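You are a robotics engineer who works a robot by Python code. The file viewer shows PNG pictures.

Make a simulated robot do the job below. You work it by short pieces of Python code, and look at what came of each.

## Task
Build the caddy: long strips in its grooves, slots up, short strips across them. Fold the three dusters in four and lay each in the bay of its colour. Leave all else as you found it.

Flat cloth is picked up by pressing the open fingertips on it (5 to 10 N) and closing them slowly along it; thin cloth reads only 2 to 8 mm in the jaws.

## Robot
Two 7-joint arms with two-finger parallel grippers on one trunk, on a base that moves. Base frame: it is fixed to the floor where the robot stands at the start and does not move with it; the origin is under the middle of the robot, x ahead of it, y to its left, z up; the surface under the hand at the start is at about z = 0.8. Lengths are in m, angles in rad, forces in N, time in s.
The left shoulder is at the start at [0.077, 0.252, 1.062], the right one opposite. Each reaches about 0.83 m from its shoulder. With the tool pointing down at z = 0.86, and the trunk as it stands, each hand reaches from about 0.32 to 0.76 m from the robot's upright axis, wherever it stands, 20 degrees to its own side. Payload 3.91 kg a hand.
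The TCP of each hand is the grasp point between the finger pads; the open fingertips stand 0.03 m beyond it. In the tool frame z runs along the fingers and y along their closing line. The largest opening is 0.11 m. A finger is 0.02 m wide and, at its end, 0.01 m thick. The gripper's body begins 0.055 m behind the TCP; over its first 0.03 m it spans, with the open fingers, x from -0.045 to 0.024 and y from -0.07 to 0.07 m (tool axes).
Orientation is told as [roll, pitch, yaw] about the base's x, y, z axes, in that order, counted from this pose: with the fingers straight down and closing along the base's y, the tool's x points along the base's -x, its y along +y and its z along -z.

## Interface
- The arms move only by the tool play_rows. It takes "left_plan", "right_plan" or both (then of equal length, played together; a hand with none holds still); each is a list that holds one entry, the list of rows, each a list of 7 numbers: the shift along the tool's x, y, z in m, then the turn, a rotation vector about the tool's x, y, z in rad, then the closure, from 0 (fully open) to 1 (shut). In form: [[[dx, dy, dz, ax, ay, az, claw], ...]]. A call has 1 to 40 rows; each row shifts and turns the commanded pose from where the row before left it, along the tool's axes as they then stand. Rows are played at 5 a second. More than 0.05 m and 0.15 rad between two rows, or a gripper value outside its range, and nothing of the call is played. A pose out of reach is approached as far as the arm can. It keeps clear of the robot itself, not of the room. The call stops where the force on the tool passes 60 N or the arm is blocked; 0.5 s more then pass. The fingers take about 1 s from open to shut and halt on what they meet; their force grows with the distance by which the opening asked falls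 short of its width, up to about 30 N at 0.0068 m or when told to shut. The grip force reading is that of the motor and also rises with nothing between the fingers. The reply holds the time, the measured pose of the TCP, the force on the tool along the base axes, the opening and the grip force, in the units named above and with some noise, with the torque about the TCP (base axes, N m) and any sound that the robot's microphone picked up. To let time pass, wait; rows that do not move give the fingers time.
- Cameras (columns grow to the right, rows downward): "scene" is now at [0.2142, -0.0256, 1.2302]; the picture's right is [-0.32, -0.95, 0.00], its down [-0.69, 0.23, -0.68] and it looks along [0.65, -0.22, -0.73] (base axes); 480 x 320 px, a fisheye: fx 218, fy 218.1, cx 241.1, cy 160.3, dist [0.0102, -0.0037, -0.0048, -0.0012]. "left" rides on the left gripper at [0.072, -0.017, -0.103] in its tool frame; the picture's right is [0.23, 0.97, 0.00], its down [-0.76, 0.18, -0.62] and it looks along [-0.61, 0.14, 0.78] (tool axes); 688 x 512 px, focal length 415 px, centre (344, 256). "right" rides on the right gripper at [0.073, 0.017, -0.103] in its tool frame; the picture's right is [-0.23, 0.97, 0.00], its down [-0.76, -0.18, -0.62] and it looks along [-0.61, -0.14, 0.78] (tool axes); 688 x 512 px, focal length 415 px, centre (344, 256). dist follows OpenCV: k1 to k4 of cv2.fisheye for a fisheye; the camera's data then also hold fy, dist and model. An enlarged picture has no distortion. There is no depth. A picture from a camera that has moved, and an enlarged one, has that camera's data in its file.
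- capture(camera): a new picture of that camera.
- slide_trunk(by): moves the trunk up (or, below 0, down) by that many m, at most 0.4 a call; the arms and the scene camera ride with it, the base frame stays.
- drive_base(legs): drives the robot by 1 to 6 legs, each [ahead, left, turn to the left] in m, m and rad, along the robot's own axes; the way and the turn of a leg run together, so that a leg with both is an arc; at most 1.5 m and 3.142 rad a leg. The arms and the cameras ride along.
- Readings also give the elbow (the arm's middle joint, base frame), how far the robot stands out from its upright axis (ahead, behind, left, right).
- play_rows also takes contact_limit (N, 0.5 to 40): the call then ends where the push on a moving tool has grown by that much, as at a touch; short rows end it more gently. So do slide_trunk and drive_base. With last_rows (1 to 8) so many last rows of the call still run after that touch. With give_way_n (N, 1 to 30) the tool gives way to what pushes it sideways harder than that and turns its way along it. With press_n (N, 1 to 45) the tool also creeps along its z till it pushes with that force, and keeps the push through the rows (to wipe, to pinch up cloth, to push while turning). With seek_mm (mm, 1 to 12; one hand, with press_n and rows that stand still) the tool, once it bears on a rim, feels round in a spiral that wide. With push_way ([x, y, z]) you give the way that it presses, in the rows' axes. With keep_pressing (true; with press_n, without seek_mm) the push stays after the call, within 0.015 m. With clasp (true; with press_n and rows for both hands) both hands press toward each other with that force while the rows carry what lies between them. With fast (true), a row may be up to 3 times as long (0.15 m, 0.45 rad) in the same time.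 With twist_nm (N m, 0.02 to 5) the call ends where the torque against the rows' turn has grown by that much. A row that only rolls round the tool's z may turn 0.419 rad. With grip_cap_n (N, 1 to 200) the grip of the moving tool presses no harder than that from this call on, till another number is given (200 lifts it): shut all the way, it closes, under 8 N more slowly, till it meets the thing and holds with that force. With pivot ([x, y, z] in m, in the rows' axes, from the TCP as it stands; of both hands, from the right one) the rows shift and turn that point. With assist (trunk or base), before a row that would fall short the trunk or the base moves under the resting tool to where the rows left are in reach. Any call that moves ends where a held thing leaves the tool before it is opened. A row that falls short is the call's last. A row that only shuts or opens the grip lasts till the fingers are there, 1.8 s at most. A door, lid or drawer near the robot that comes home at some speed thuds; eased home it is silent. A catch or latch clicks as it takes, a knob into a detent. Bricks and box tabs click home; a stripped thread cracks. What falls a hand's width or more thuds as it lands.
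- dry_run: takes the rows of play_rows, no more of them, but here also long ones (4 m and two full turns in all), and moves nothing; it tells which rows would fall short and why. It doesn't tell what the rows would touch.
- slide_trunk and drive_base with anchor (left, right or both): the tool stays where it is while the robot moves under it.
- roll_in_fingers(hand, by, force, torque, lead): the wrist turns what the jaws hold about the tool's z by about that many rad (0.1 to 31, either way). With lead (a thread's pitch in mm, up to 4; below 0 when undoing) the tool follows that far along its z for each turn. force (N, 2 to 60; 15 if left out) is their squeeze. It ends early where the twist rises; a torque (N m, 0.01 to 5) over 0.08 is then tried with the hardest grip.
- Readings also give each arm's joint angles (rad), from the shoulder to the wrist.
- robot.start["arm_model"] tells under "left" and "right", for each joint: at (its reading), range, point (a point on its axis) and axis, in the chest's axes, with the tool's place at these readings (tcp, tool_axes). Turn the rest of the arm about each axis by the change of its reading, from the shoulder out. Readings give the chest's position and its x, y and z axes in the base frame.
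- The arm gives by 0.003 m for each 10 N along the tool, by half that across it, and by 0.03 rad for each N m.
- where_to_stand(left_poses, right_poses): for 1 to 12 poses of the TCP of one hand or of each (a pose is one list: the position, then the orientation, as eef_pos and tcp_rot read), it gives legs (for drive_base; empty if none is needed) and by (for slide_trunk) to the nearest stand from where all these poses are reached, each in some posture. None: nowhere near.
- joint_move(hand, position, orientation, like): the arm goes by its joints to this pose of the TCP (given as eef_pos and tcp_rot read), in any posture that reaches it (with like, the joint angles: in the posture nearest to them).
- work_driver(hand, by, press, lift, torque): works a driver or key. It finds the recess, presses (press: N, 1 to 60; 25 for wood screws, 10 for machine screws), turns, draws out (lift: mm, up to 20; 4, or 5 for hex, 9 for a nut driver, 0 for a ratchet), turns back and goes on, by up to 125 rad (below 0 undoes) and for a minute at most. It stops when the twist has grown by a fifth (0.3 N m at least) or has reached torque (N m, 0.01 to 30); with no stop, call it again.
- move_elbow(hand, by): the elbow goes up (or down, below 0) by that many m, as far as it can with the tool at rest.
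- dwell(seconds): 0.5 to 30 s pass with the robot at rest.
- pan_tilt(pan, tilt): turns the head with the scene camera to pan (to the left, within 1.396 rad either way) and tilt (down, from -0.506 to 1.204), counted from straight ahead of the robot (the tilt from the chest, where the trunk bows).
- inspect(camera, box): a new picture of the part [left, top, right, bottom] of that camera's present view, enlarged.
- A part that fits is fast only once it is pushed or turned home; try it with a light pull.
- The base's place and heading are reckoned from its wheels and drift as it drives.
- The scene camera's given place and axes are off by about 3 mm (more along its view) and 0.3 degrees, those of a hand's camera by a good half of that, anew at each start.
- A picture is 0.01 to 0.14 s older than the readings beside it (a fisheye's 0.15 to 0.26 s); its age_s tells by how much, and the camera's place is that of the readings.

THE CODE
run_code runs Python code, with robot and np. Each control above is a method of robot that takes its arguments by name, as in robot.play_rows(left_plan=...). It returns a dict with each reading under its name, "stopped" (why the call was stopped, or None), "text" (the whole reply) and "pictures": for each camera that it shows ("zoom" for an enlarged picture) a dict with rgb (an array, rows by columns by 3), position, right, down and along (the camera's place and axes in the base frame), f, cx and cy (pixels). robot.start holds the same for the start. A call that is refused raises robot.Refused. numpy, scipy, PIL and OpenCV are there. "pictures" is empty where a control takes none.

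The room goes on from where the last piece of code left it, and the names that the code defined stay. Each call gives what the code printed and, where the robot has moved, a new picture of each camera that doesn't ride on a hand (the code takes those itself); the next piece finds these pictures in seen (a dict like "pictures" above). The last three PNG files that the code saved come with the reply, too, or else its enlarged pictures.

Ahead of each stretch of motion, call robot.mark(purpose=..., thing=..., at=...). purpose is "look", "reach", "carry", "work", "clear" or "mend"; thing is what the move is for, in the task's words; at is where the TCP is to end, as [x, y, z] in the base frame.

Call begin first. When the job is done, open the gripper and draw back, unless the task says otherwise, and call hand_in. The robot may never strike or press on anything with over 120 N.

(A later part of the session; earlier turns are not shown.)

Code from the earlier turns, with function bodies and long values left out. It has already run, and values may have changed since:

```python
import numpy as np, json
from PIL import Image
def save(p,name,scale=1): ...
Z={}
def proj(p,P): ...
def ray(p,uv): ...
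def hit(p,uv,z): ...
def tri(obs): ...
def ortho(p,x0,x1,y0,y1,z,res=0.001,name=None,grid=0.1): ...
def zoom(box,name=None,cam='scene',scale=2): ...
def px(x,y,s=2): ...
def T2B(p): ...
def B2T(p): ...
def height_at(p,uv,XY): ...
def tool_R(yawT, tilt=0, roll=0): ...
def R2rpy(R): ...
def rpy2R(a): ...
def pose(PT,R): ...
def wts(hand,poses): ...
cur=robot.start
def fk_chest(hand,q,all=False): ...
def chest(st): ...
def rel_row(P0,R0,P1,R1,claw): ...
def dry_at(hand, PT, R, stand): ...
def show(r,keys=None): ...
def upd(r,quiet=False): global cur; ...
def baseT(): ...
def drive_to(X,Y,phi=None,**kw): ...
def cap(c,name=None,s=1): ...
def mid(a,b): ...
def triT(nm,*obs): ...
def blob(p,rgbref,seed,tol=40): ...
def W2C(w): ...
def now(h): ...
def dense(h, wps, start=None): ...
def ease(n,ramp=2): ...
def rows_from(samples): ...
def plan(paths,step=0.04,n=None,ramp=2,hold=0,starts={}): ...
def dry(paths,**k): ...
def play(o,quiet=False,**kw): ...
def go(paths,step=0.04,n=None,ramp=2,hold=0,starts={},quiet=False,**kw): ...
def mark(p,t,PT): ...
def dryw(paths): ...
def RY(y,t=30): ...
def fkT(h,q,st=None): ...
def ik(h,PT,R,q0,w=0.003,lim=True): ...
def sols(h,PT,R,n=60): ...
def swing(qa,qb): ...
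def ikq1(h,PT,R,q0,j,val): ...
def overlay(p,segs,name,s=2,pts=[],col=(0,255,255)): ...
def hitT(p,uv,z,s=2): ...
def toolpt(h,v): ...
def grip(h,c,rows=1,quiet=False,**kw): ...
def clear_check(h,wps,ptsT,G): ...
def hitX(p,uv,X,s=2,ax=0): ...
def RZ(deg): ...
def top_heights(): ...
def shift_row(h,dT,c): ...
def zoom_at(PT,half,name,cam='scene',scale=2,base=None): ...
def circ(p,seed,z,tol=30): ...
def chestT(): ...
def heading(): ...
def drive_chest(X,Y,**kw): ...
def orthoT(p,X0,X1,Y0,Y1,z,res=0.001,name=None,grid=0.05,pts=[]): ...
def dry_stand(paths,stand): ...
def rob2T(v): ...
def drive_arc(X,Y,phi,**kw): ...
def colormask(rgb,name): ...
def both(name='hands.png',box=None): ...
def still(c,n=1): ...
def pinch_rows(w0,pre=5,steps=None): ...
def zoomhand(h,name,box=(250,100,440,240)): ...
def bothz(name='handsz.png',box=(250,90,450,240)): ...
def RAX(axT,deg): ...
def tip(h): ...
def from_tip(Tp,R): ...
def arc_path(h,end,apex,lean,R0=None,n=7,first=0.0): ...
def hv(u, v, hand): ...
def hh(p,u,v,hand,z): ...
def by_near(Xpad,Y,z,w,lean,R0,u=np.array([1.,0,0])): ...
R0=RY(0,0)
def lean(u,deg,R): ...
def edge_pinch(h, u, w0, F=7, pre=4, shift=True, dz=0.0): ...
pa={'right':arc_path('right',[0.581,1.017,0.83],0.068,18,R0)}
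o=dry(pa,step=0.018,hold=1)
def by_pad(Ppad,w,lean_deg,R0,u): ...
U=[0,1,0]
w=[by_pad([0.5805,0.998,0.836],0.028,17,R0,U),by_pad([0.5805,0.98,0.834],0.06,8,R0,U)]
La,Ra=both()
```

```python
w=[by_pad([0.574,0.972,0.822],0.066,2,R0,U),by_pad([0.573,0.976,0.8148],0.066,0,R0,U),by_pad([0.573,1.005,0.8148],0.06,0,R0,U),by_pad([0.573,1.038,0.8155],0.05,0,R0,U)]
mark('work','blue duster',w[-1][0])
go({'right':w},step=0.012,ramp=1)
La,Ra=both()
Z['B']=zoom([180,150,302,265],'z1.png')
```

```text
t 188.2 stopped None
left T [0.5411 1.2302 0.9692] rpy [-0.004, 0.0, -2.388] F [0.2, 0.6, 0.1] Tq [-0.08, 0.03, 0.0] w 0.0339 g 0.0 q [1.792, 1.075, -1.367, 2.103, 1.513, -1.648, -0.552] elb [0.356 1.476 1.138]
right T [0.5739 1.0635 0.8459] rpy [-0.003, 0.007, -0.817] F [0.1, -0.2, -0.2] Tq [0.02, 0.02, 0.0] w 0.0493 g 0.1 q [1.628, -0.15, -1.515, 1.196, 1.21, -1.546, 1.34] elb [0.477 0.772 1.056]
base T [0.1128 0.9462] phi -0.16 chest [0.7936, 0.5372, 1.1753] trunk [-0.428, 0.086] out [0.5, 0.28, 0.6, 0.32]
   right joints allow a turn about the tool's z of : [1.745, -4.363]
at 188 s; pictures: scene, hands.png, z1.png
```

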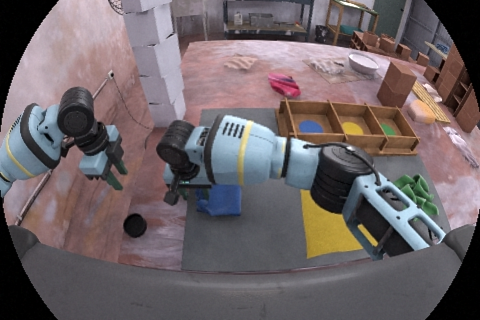

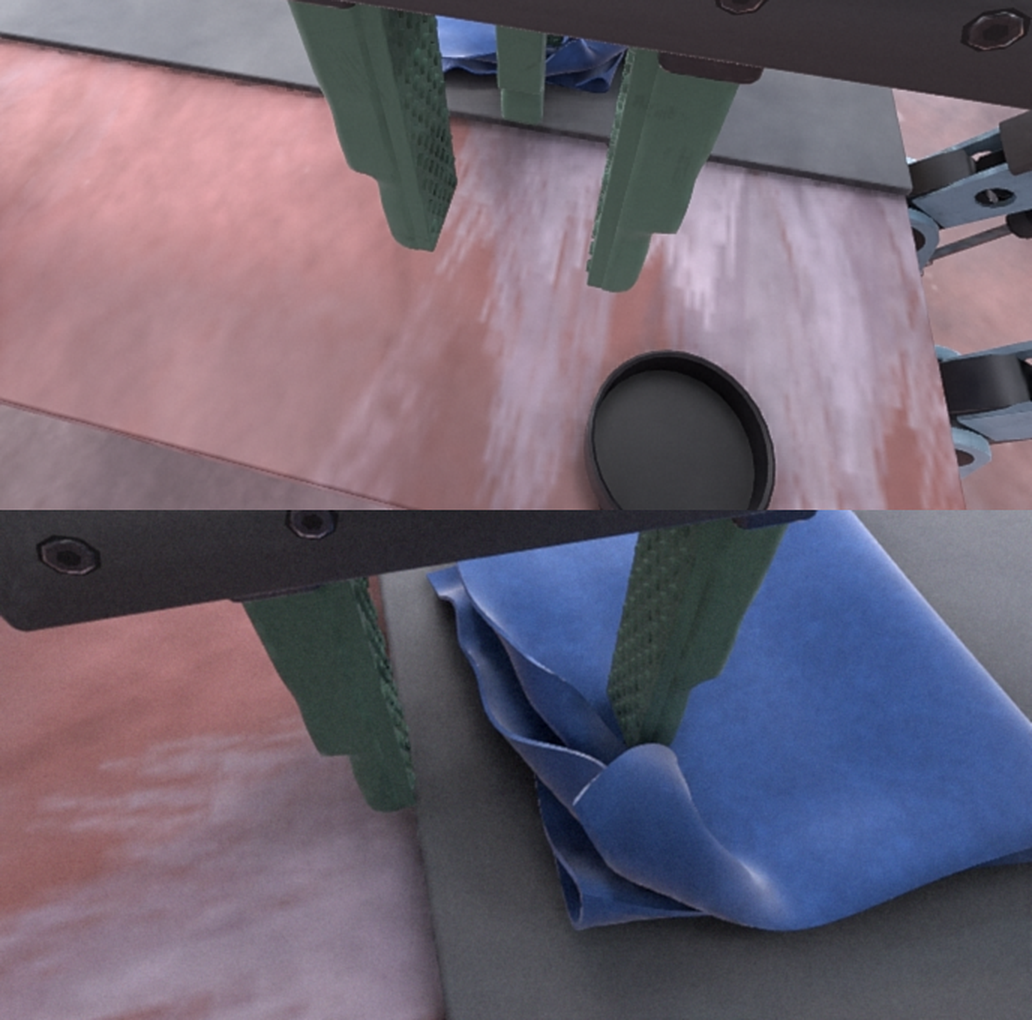

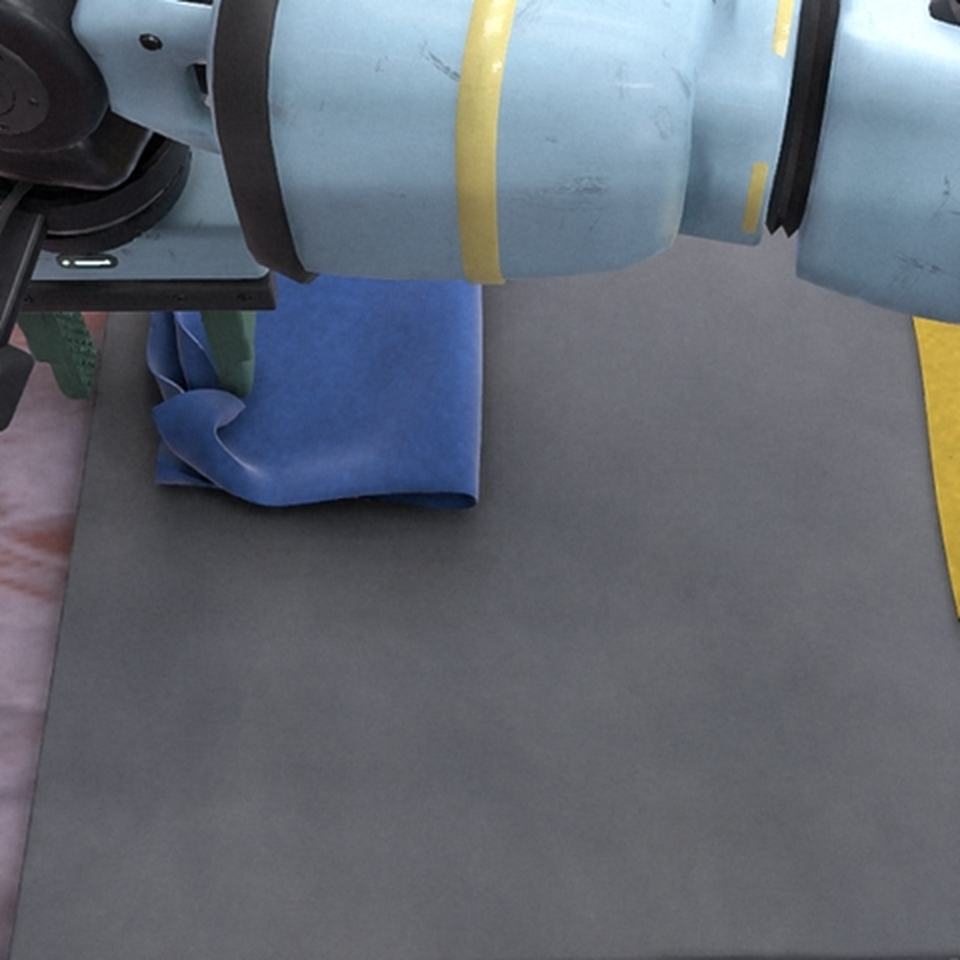

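```python
w=[by_pad([0.56,1.041,0.8175],0.05,0,R0,U),by_pad([0.544,1.05,0.8195],0.05,0,R0,U)]
mark('work','blue duster',w[-1][0])
go({'right':w},step=0.011,ramp=1)
La,Ra=both()
Z['B']=zoom([180,150,302,265],'z1.png')
```

```text
t 189.6 stopped None
left T [0.5412 1.2303 0.9692] rpy [-0.003, 0.0, -2.386] F [0.1, 0.7, 0.3] Tq [-0.1, 0.02, 0.0] w 0.0339 g 0.2 q [1.791, 1.075, -1.368, 2.103, 1.513, -1.648, -0.552] elb [0.356 1.476 1.138]
right T [0.5435 1.0747 0.8491] rpy [0.005, -0.003, -0.817] F [-0.2, -0.4, 0.1] Tq [0.02, -0.01, 0.01] w 0.0493 g 0.1 q [1.628, -0.152, -1.543, 1.299, 1.206, -1.548, 1.449] elb [0.477 0.773 1.055]
base T [0.1128 0.9462] phi -0.16 chest [0.7936, 0.5371, 1.1753] trunk [-0.428, 0.086] out [0.48, 0.28, 0.6, 0.32]
   right joints allow a turn about the tool's z of : [1.745, -4.363]
at 190 s; pictures: scene, hands.png, z1.png
```

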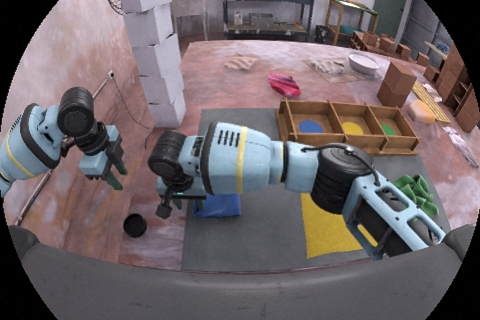

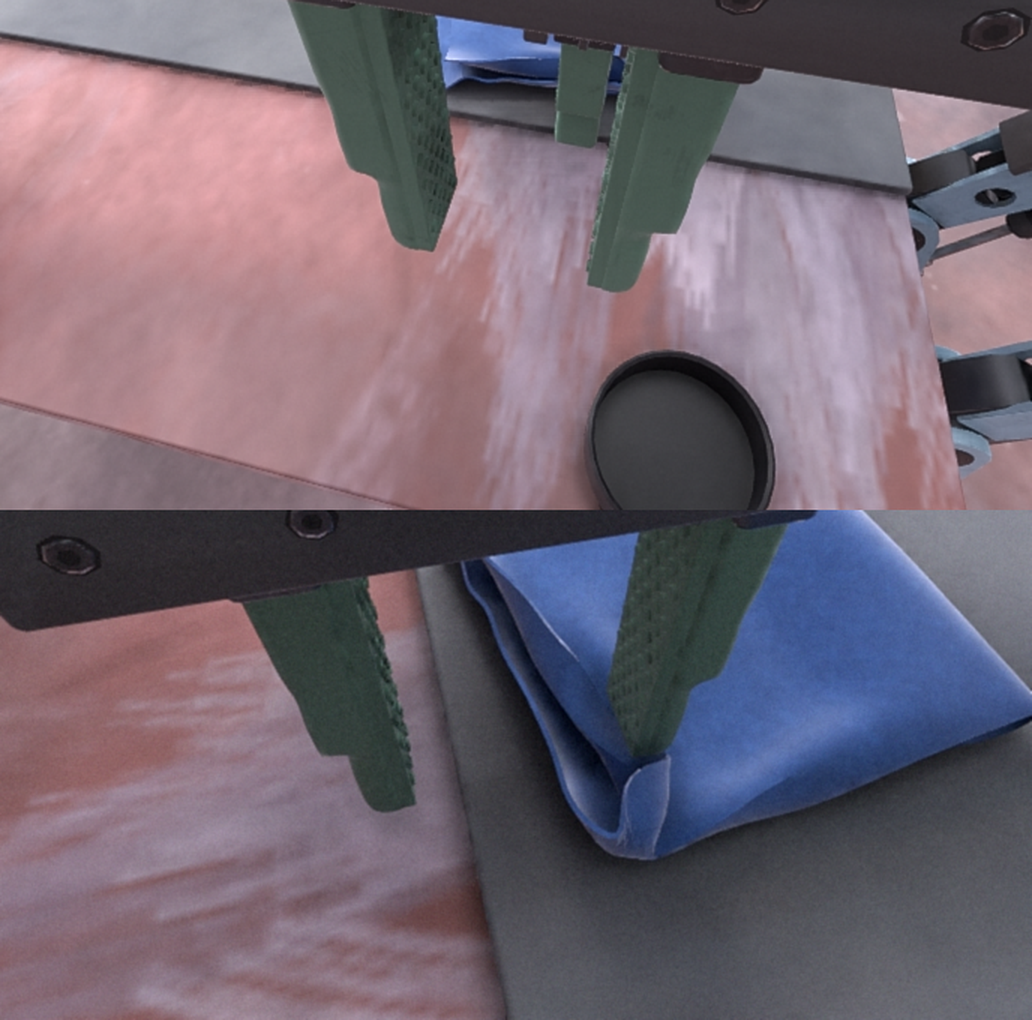

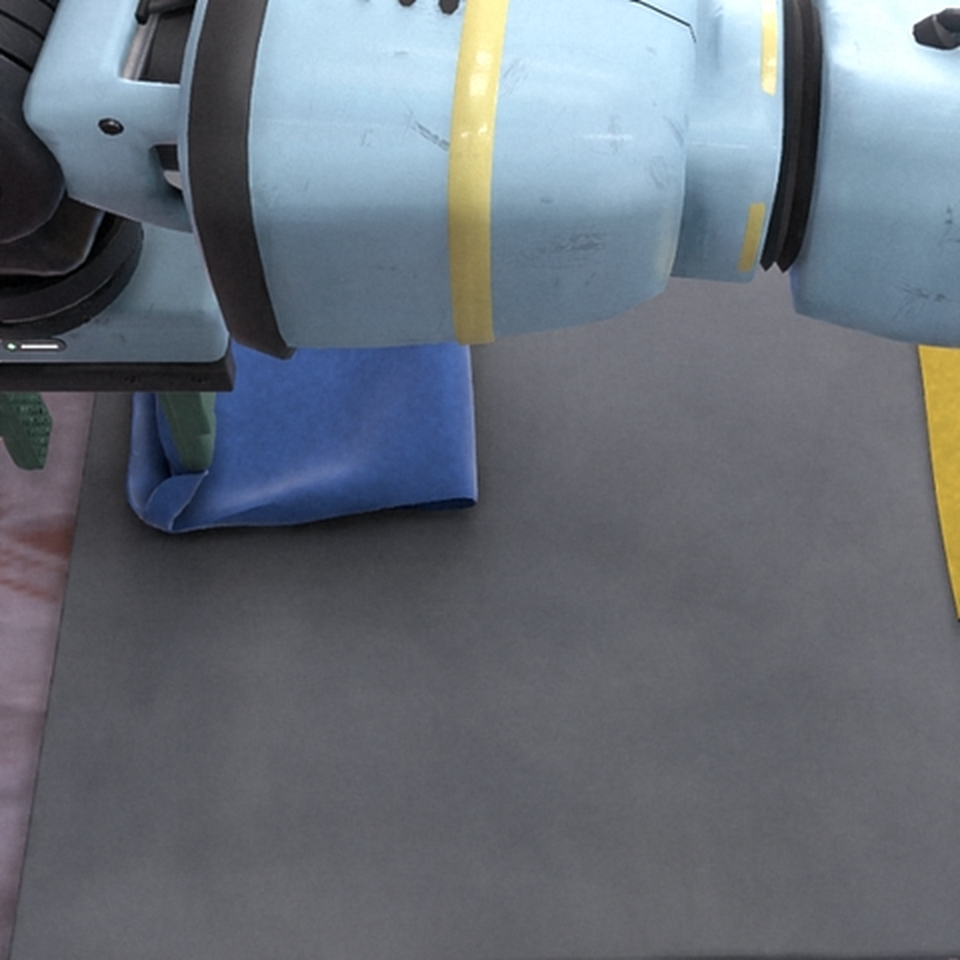

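```python
ps=cap('scene','s.png',2)
z1=zoom([180,150,302,265],'z1.png')
pr=cap('right','r.png',1)
show(cur)
```

```text
t 189.6 stopped None
left T [0.5412 1.2303 0.9692] rpy [-0.003, 0.0, -2.386] F [0.1, 0.7, 0.3] Tq [-0.1, 0.02, 0.0] w 0.0339 g 0.2 q [1.791, 1.075, -1.368, 2.103, 1.513, -1.648, -0.552] elb [0.356 1.476 1.138]
right T [0.5435 1.0747 0.8491] rpy [0.005, -0.003, -0.817] F [-0.2, -0.4, 0.1] Tq [0.02, -0.01, 0.01] w 0.0493 g 0.1 q [1.628, -0.152, -1.543, 1.299, 1.206, -1.548, 1.449] elb [0.477 0.773 1.055]
base T [0.1128 0.9462] phi -0.16 chest [0.7936, 0.5371, 1.1753] trunk [-0.428, 0.086] out [0.48, 0.28, 0.6, 0.32]
   right joints allow a turn about the tool's z of : [1.745, -4.363]
at 190 s; pictures: s.png, z1.png, r.png
```

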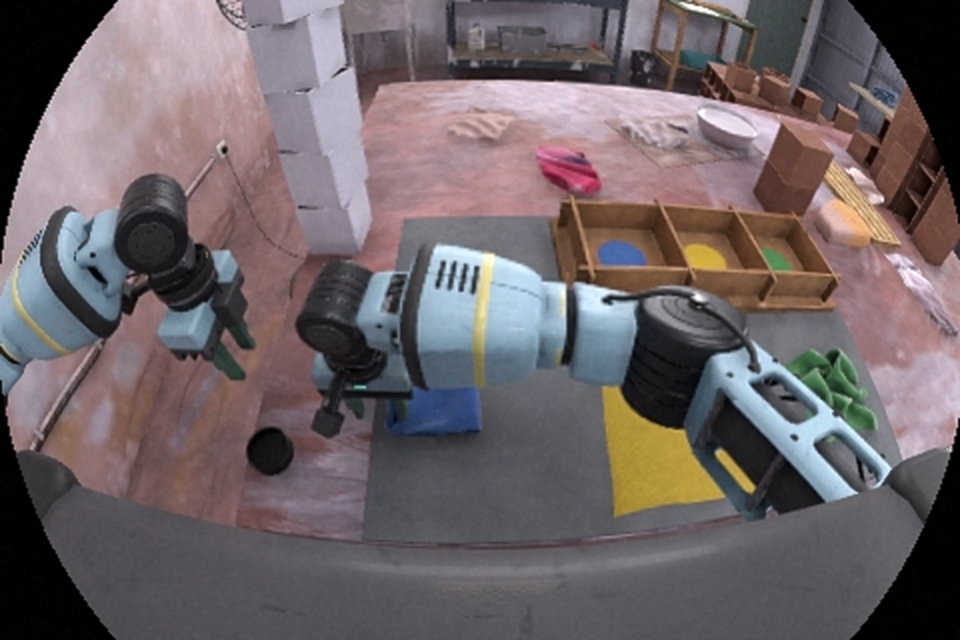

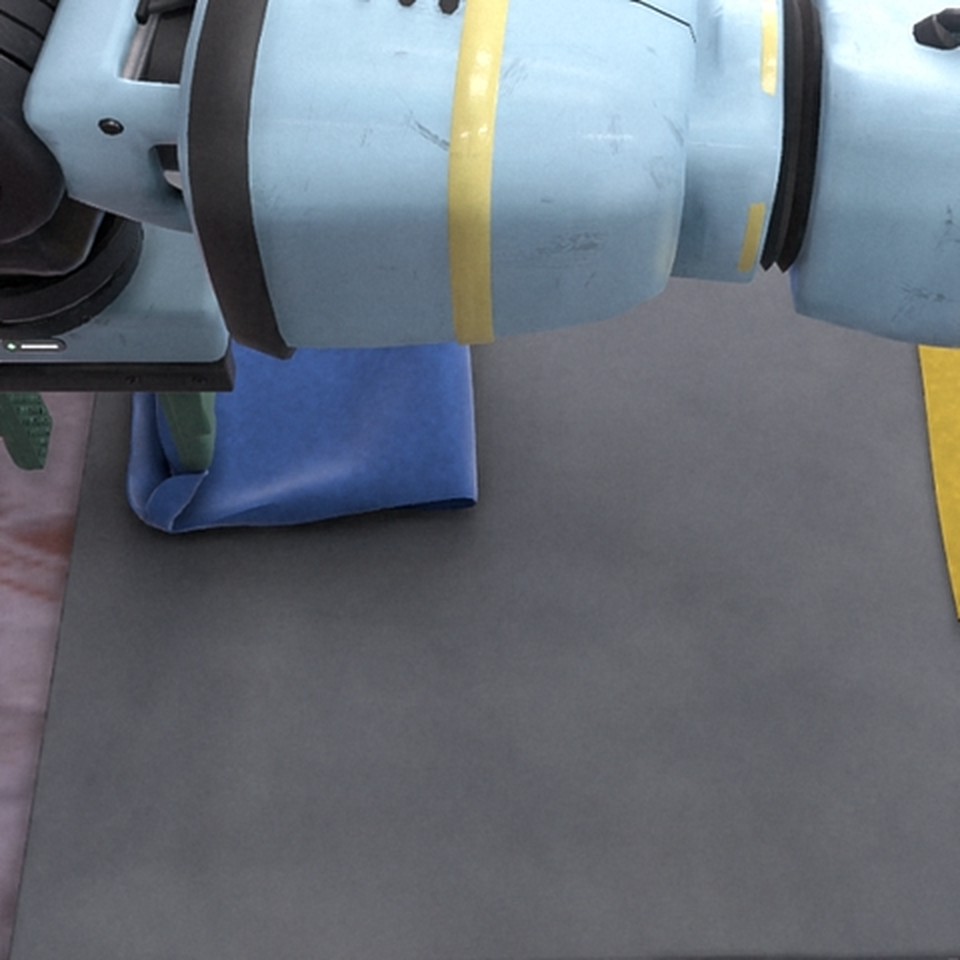

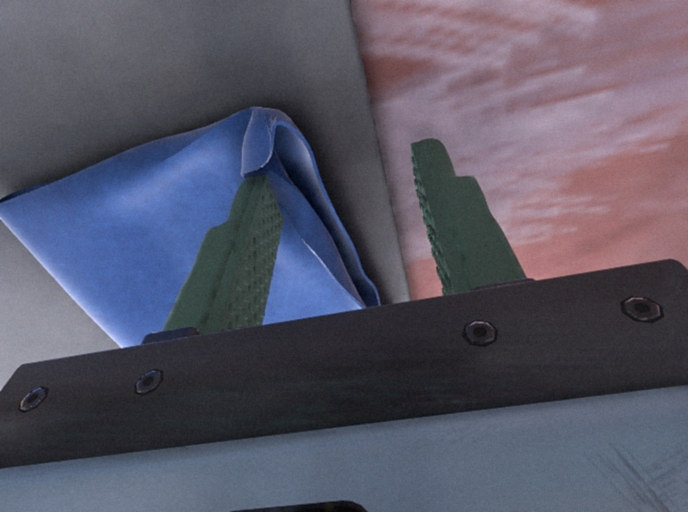

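```python
P,R=now('right')
mark('reach','blue duster',[0.585,1.056,0.875])
o=go({'right':[([0.533,1.080,0.853],R0,None),([0.528,1.084,0.866],R0,None),([0.55,1.07,0.885],R0,None),([0.585,1.056,0.88],R0,W2C(0.05))]},step=0.015)
pr=cap('right'); Image.fromarray(pr['rgb'][:340][::-1,::-1]).resize((1376,680),Image.LANCZOS).save('r.png')
z1=zoom([180,150,302,265],'z1.png')
pl=cap('left','l.png')
```

```text
t 191.9 stopped None
left T [0.5412 1.2303 0.9692] rpy [-0.003, 0.0, -2.386] F [0.1, 0.6, 0.2] Tq [-0.09, 0.02, -0.01] w 0.0339 g 0.0 q [1.791, 1.075, -1.368, 2.103, 1.513, -1.648, -0.552] elb [0.356 1.476 1.138]
right T [0.5849 1.0562 0.8801] rpy [-0.003, -0.004, -0.808] F [-0.1, -0.2, -0.2] Tq [0.01, 0.0, 0.01] w 0.0493 g 0.0 q [1.682, -0.127, -1.475, 1.227, 1.241, -1.595, 1.328] elb [0.484 0.765 1.073]
base T [0.1128 0.9462] phi -0.16 chest [0.7936, 0.5372, 1.1753] trunk [-0.428, 0.086] out [0.51, 0.28, 0.6, 0.31]
   right joints allow a turn about the tool's z of : [1.745, -4.363]
at 192 s; pictures: scene, r.png, z1.png, l.png
```

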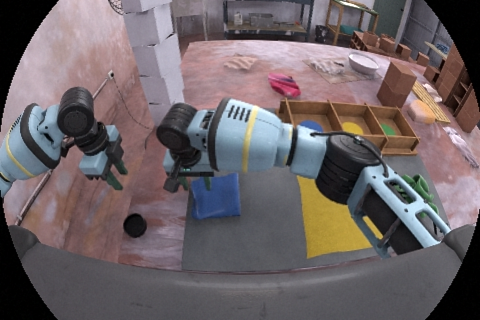

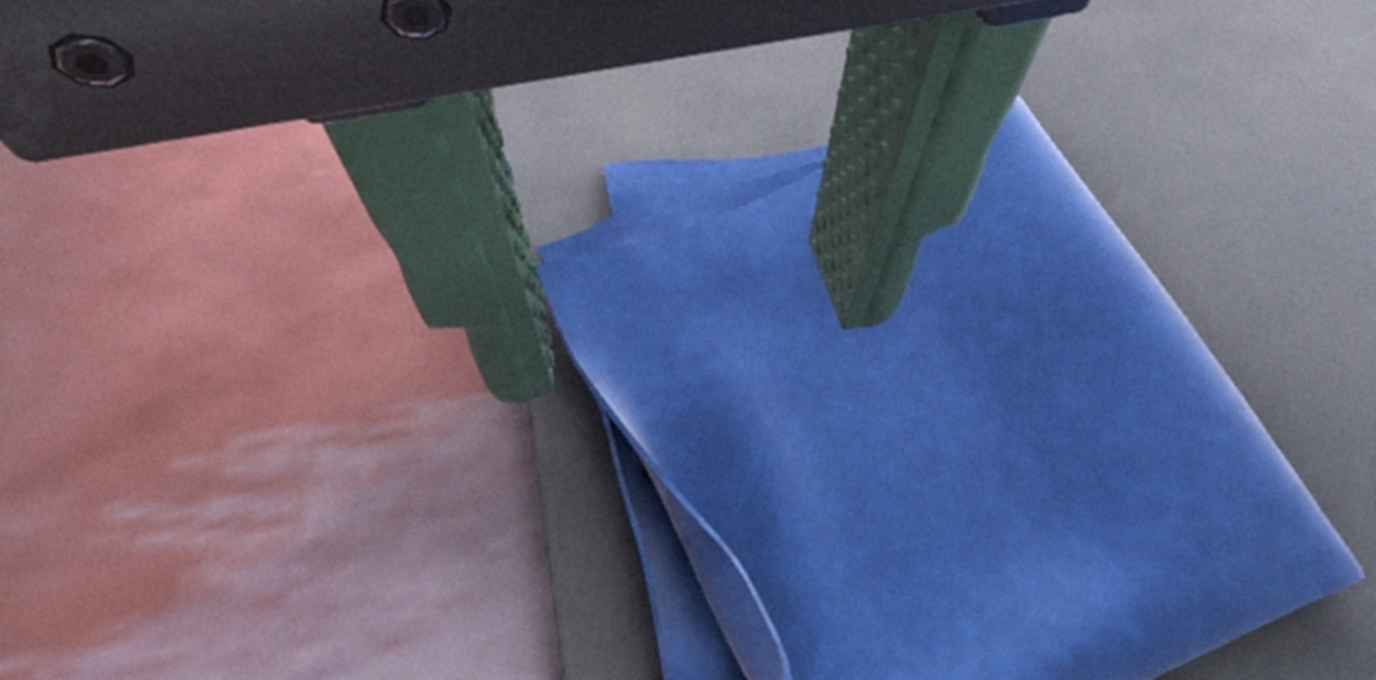

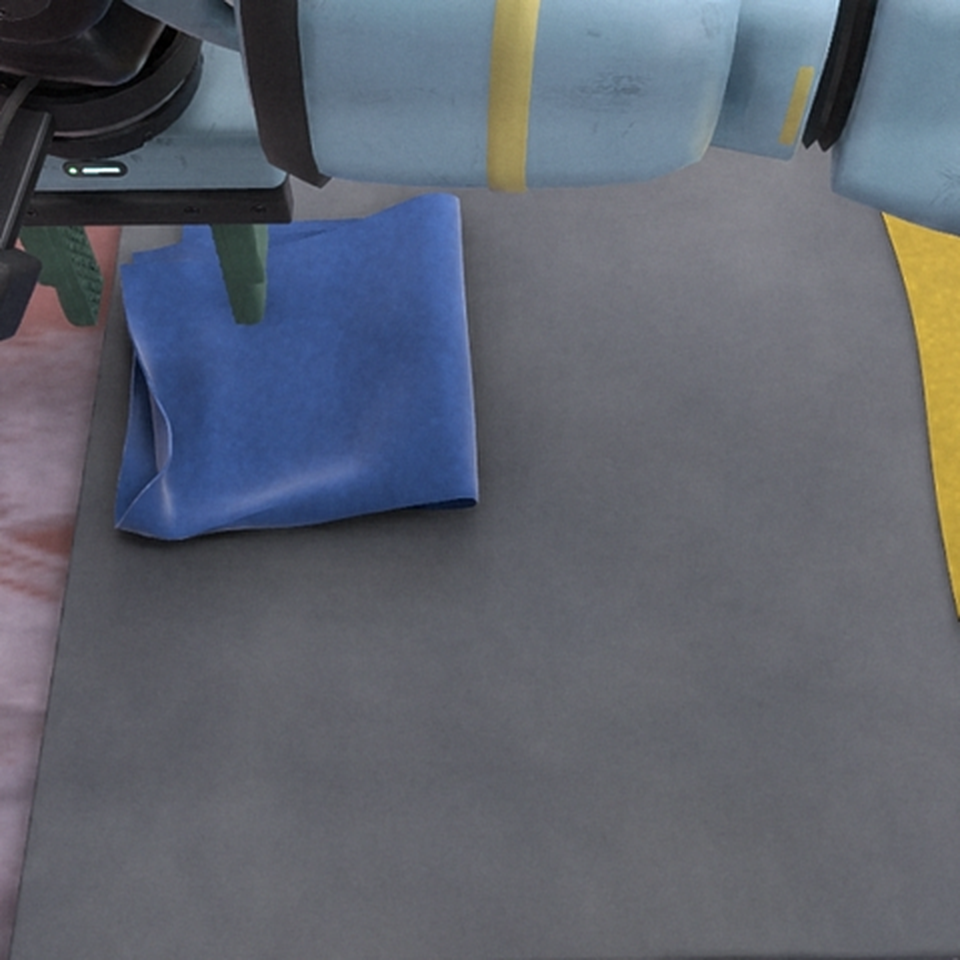

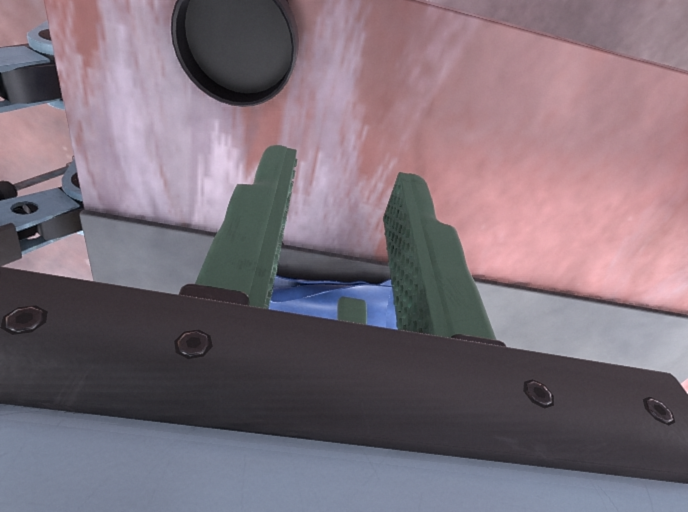

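```python
def rh(p,u,v,z): # flipped 2x picture
    return B2T(hit(p,(687.5-u/2+0.25,339.5-v/2+0.25),z))
for nm,(u,v),z in [('far-left low',(606,165),0.809),('far-left top',(540,247),0.813),('edge mid',(605,420),0.814),('edge near',(662,670),0.814),('spine near',(1362,575),0.812),('spine far',(1018,97),0.812),('mat edge',(535,480),0.808),('mat edge',(556,670),0.808),('curl',(710,530),0.828)]:
    print(nm,rh(pr,u,v,z).round(4))
for nm,(u,v),z in [('far-left low',(183,228),0.809),('far-left top',(121,265),0.813),('edge mid',(131,370),0.814),('near-left',(116,527),0.814),('spine near',(478,503),0.812),('spine far',(458,197),0.812),('mat edge',(90,420),0.808)]:
    print('S',nm,hitT(z1,(u,v),z).round(4))
orthoT(pr,0.48,0.70,0.90,1.12,0.813,0.0003,'o.png',0.02)
```

```text
far-left low [0.6527 1.0641 0.809 ]
far-left top [0.6276 1.0842 0.813 ]
edge mid [0.5807 1.0758 0.814 ]
edge near [0.5336 1.0734 0.814 ]
spine near [0.5196 0.9405 0.812 ]
spine far [0.649 0.946 0.812]
mat edge [0.5737 1.0921 0.808 ]
mat edge [0.5387 1.0921 0.808 ]
curl [0.5509 1.0608 0.828 ]
S far-left low [0.647  1.0671 0.809 ]
S far-left top [0.6265 1.089  0.813 ]
S edge mid [0.5786 1.0782 0.814 ]
S near-left [0.5158 1.0748 0.814 ]
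S spine near [0.5254 0.9459 0.812 ]
S spine far [0.6601 0.954  0.812 ]
S mat edge [0.5607 1.0922 0.808 ]
at 192 s; pictures: o.png
```

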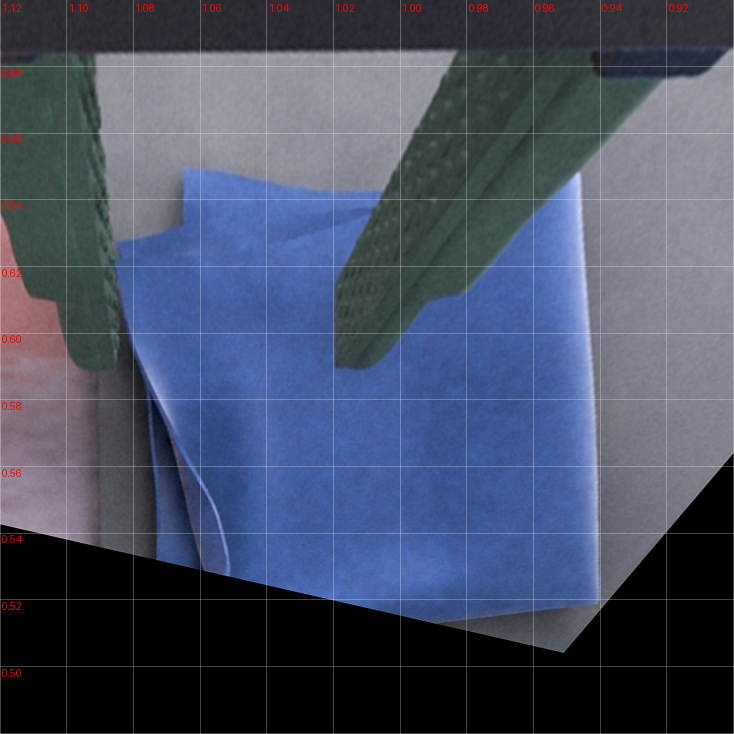

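```python
w=0.06
# left finger pad at (0.622,0.972)
Pd=np.array([0.622,0.972-w/2,0.8455])
mark('work','blue duster',Pd+[0.002,-0.016,0])
go({'right':[([0.605,0.99,0.885],R0,W2C(w)),(Pd+[0,0,0.015],R0,W2C(w)),(Pd,R0,W2C(w))]},step=0.025,quiet=True)
c=W2C(w)
rows=still(c,3)+[shift_row('right',[0.0006,-0.004,0],c) for _ in range(4)]+still(c,1)
play({'right':rows},press_n=2.5)
pr=cap('right'); Image.fromarray(pr['rgb'][:340][::-1,::-1]).resize((1376,680),Image.LANCZOS).save('r.png')
z1=zoom([180,150,302,265],'z1.png')
```

```text
t 196.4 stopped None
left T [0.541  1.2304 0.9691] rpy [-0.003, 0.0, -2.386] F [-0.2, 0.4, 0.2] Tq [-0.06, -0.03, -0.01] w 0.0339 g 0.1 q [1.792, 1.075, -1.367, 2.105, 1.513, -1.649, -0.552] elb [0.356 1.476 1.138]
right T [0.625  0.9272 0.8409] rpy [0.007, 0.005, -0.815] F [0.8, 1.3, 2.2] Tq [0.09, -0.08, 0.03] w 0.0606 g 0.6 q [1.639, 0.211, -1.491, 1.403, 1.243, -1.515, 1.185] elb [0.484 0.653 1.056]
base T [0.1128 0.9462] phi -0.16 chest [0.7936, 0.5373, 1.1748] trunk [-0.428, 0.086] out [0.56, 0.28, 0.6, 0.36]
   right joints allow a turn about the tool's z of : [2.269, -4.189]
at 197 s; pictures: scene, r.png, z1.png
```

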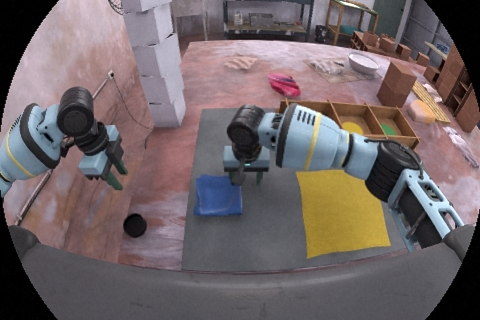

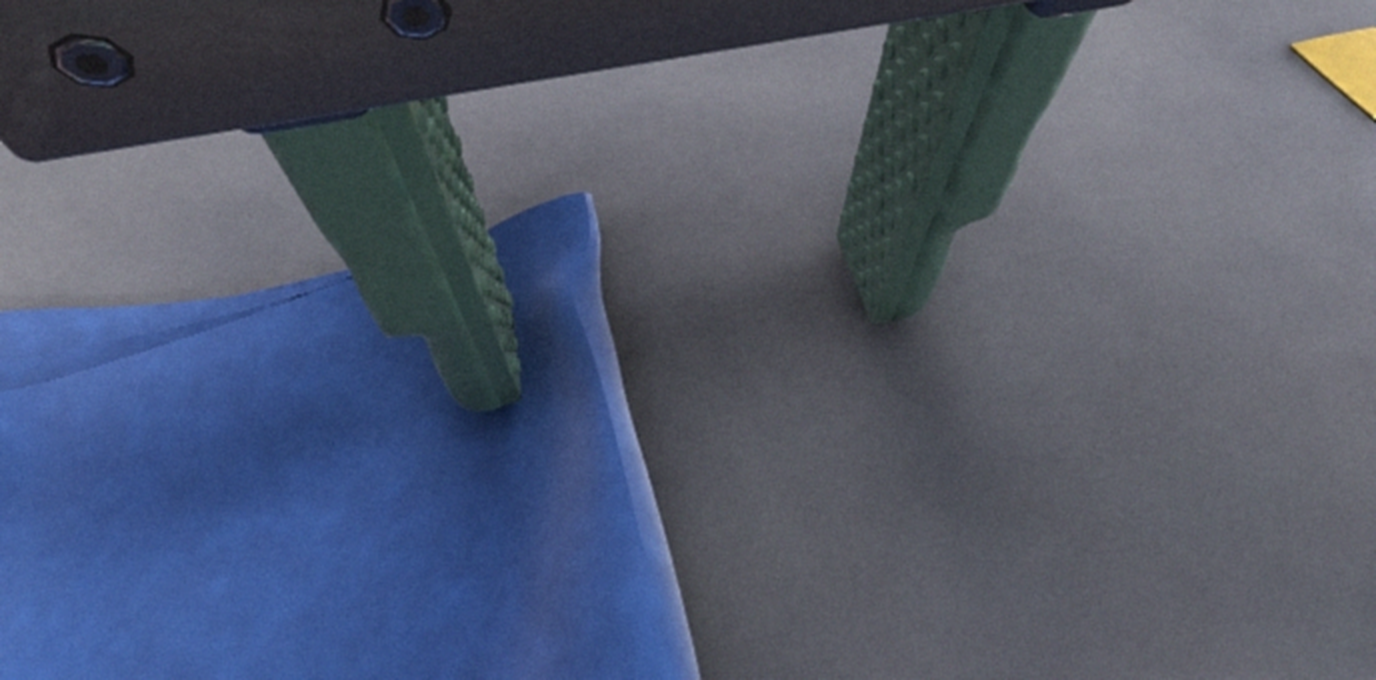

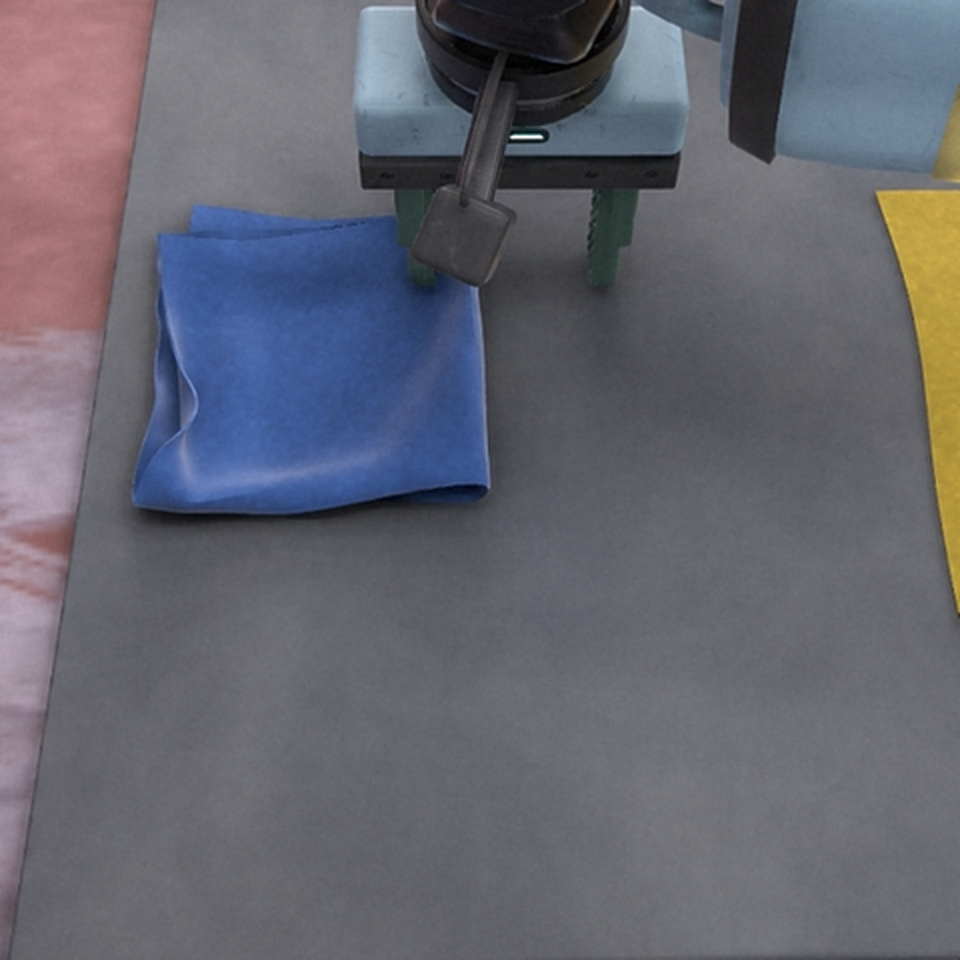

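```python
for nm,(u,v),z in [('far-left low',(194,206),0.809),('far-left top',(158,234),0.813),('near-left',(133,497),0.814),('near mid',(270,513),0.812),('spine near',(490,492),0.812),('spine mid',(487,380),0.812)]:
    print('S',nm,hitT(z1,(u,v),z).round(4))
for nm,(u,v),z in [('spine far',(590,195),0.814),('spine',(612,340),0.812),('spine',(660,520),0.812),('spine',(698,675),0.812)]:
    print(nm,rh(pr,u,v,z).round(4))
z2=zoom([270,80,360,170],'z2.png')
```

```text
S far-left low [0.6579 1.0638 0.809 ]
S far-left top [0.6413 1.076  0.813 ]
S near-left [0.5271 1.0703 0.814 ]
S near mid [0.5218 1.0207 0.812 ]
S spine near [0.5296 0.9416 0.812 ]
S spine mid [0.575  0.9425 0.812 ]
spine far [0.6497 0.942  0.814 ]
spine [0.6192 0.9431 0.812 ]
spine [0.5879 0.9412 0.812 ]
spine [0.5669 0.9404 0.812 ]
at 197 s; pictures: z2.png
```

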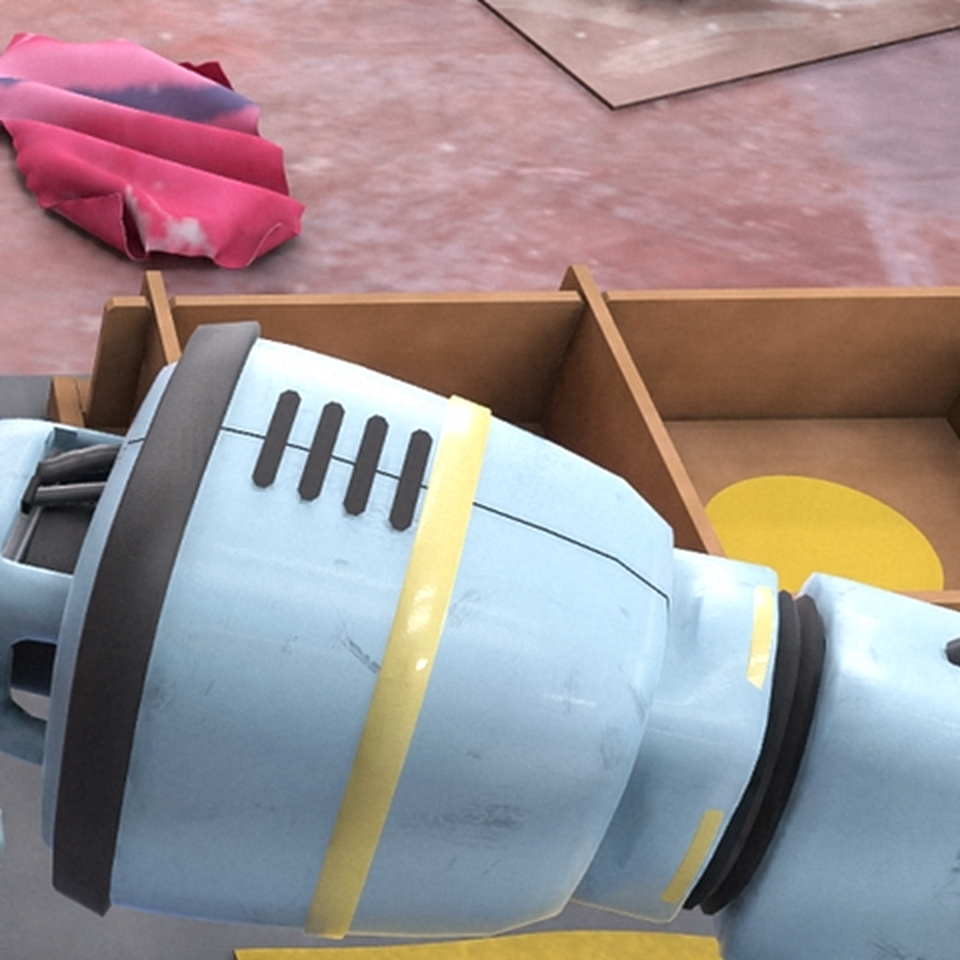

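```python
uY=np.array([0,1.,0])
Pp,Rp,cp=by_pad([0.586,0.9382,0.8125],0.038,-4.5,R0,uY)
mark('reach','blue duster',Pp)
P,R=now('right')
go({'right':[(P+[0,0,0.018],R0,None),(Pp+[0.012,-0.006,0.022],Rp,cp),(Pp+[0,0,0.012],Rp,cp),(Pp,Rp,cp)]},step=0.015,quiet=True)
play({'right':edge_pinch('right',uY,0.038,dz=-0.002)},press_n=7)
pr=cap('right'); Image.fromarray(pr['rgb'][:340][::-1,::-1]).resize((1376,680),Image.LANCZOS).save('r.png')
z1=zoom([180,150,302,265],'z1.png')
```

```text
t 201.0 stopped None
left T [0.5408 1.23   0.9694] rpy [-0.003, 0.0, -2.386] F [-0.1, 0.4, 0.2] Tq [-0.06, -0.01, -0.01] w 0.0339 g 0.0 q [1.792, 1.075, -1.367, 2.105, 1.513, -1.649, -0.552] elb [0.356 1.476 1.138]
right T [0.5864 0.9698 0.8393] rpy [0.07, -0.005, -0.815] F [-4.0, -1.8, 7.4] Tq [-0.02, 0.09, 0.01] w 0.0083 g 5.1 q [1.588, 0.168, -1.473, 1.501, 1.192, -1.501, 1.314] elb [0.48  0.667 1.041]
base T [0.1128 0.9462] phi -0.16 chest [0.7931, 0.5372, 1.1748] trunk [-0.428, 0.087] out [0.51, 0.28, 0.6, 0.34]
   right joints allow a turn about the tool's z of : [2.269, -4.363]
at 201 s; pictures: scene, r.png, z1.png
```

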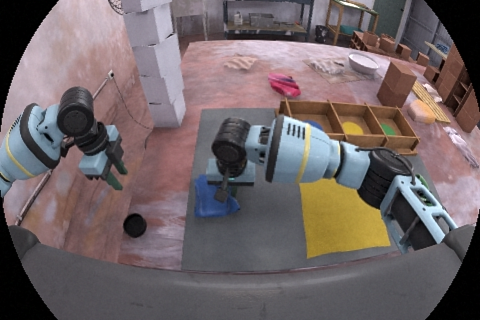

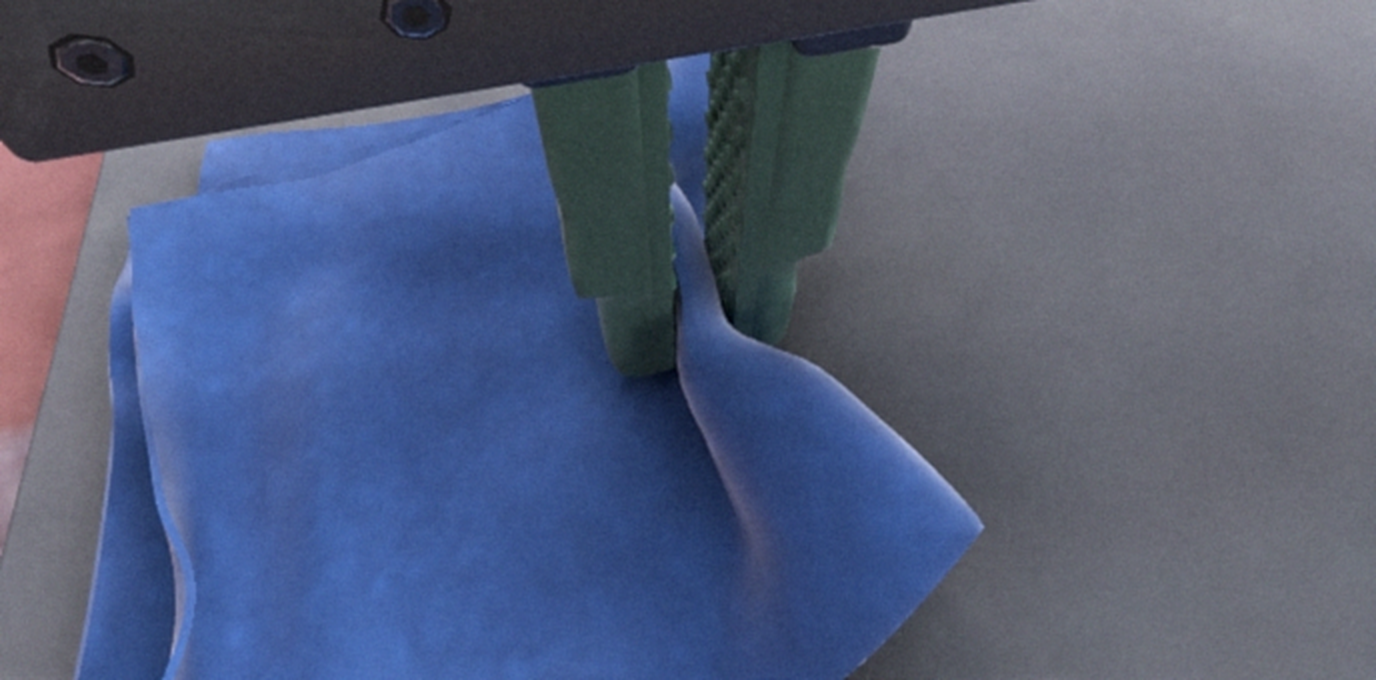

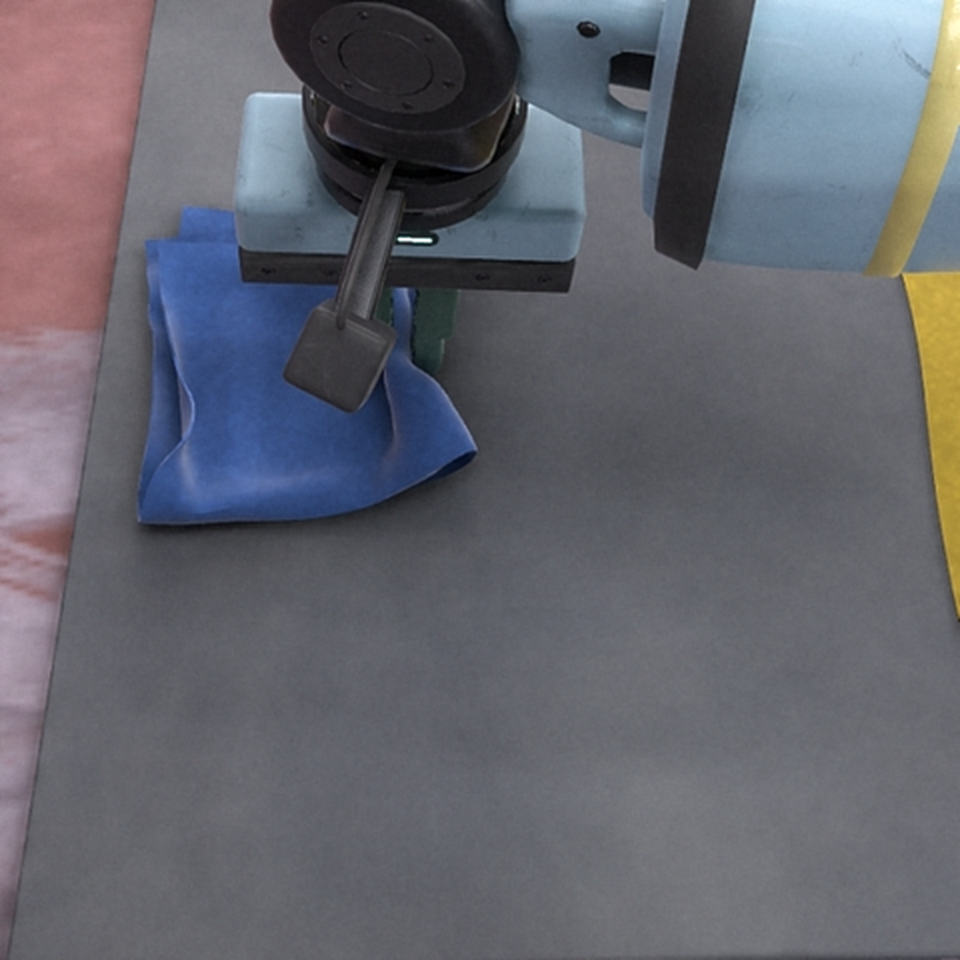

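```python
P,R=now('right')
mark('carry','blue duster',[0.63,0.92,1.03])
go({'right':[(P+[0,0,0.03],R,1.0),(P+[0.01,-0.01,0.11],R0,1.0),([0.63,0.92,1.03],R0,1.0)]},step=0.022)
pr=cap('right'); Image.fromarray(pr['rgb'][:340][::-1,::-1]).resize((1376,680),Image.LANCZOS).save('r.png')
z1=zoom([170,110,310,250],'z1.png')
Rl=lean([0,-1,0],0,R0)
for st in [(0.19,0.85,0),(0.20,0.80,0),(0.22,0.80,0)]:
    print(st); dry_stand({'right':[([0.84,0.75,1.03],R0,None),([0.84,0.68,0.92],R0,None),([0.84,0.62,0.86],R0,None),([0.84,0.73,0.86],R0,None)]},st)
```

```text
t 203.7 stopped None
left T [0.5411 1.2303 0.9691] rpy [-0.003, 0.0, -2.386] F [0.1, 0.7, 0.2] Tq [-0.1, 0.01, 0.0] w 0.0339 g 0.1 q [1.792, 1.075, -1.367, 2.105, 1.513, -1.649, -0.552] elb [0.356 1.476 1.138]
right T [0.6301 0.9214 1.0271] rpy [0.001, 0.004, -0.815] F [-0.1, 0.0, -0.3] Tq [0.0, -0.02, 0.02] w 0.0034 g 28.1 q [1.932, 0.225, -1.344, 1.473, 1.501, -1.78, 1.232] elb [0.503 0.648 1.156]
base T [0.1128 0.9462] phi -0.16 chest [0.7936, 0.5372, 1.1748] trunk [-0.428, 0.087] out [0.56, 0.28, 0.6, 0.36]
   right joints allow a turn about the tool's z of : [1.745, -4.189]
(0.19, 0.85, 0)
every row is in reach
(0.2, 0.8, 0)
every row is in reach
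(0.22, 0.8, 0)
every row is in reach
at 205 s; pictures: scene, r.png, z1.png
```

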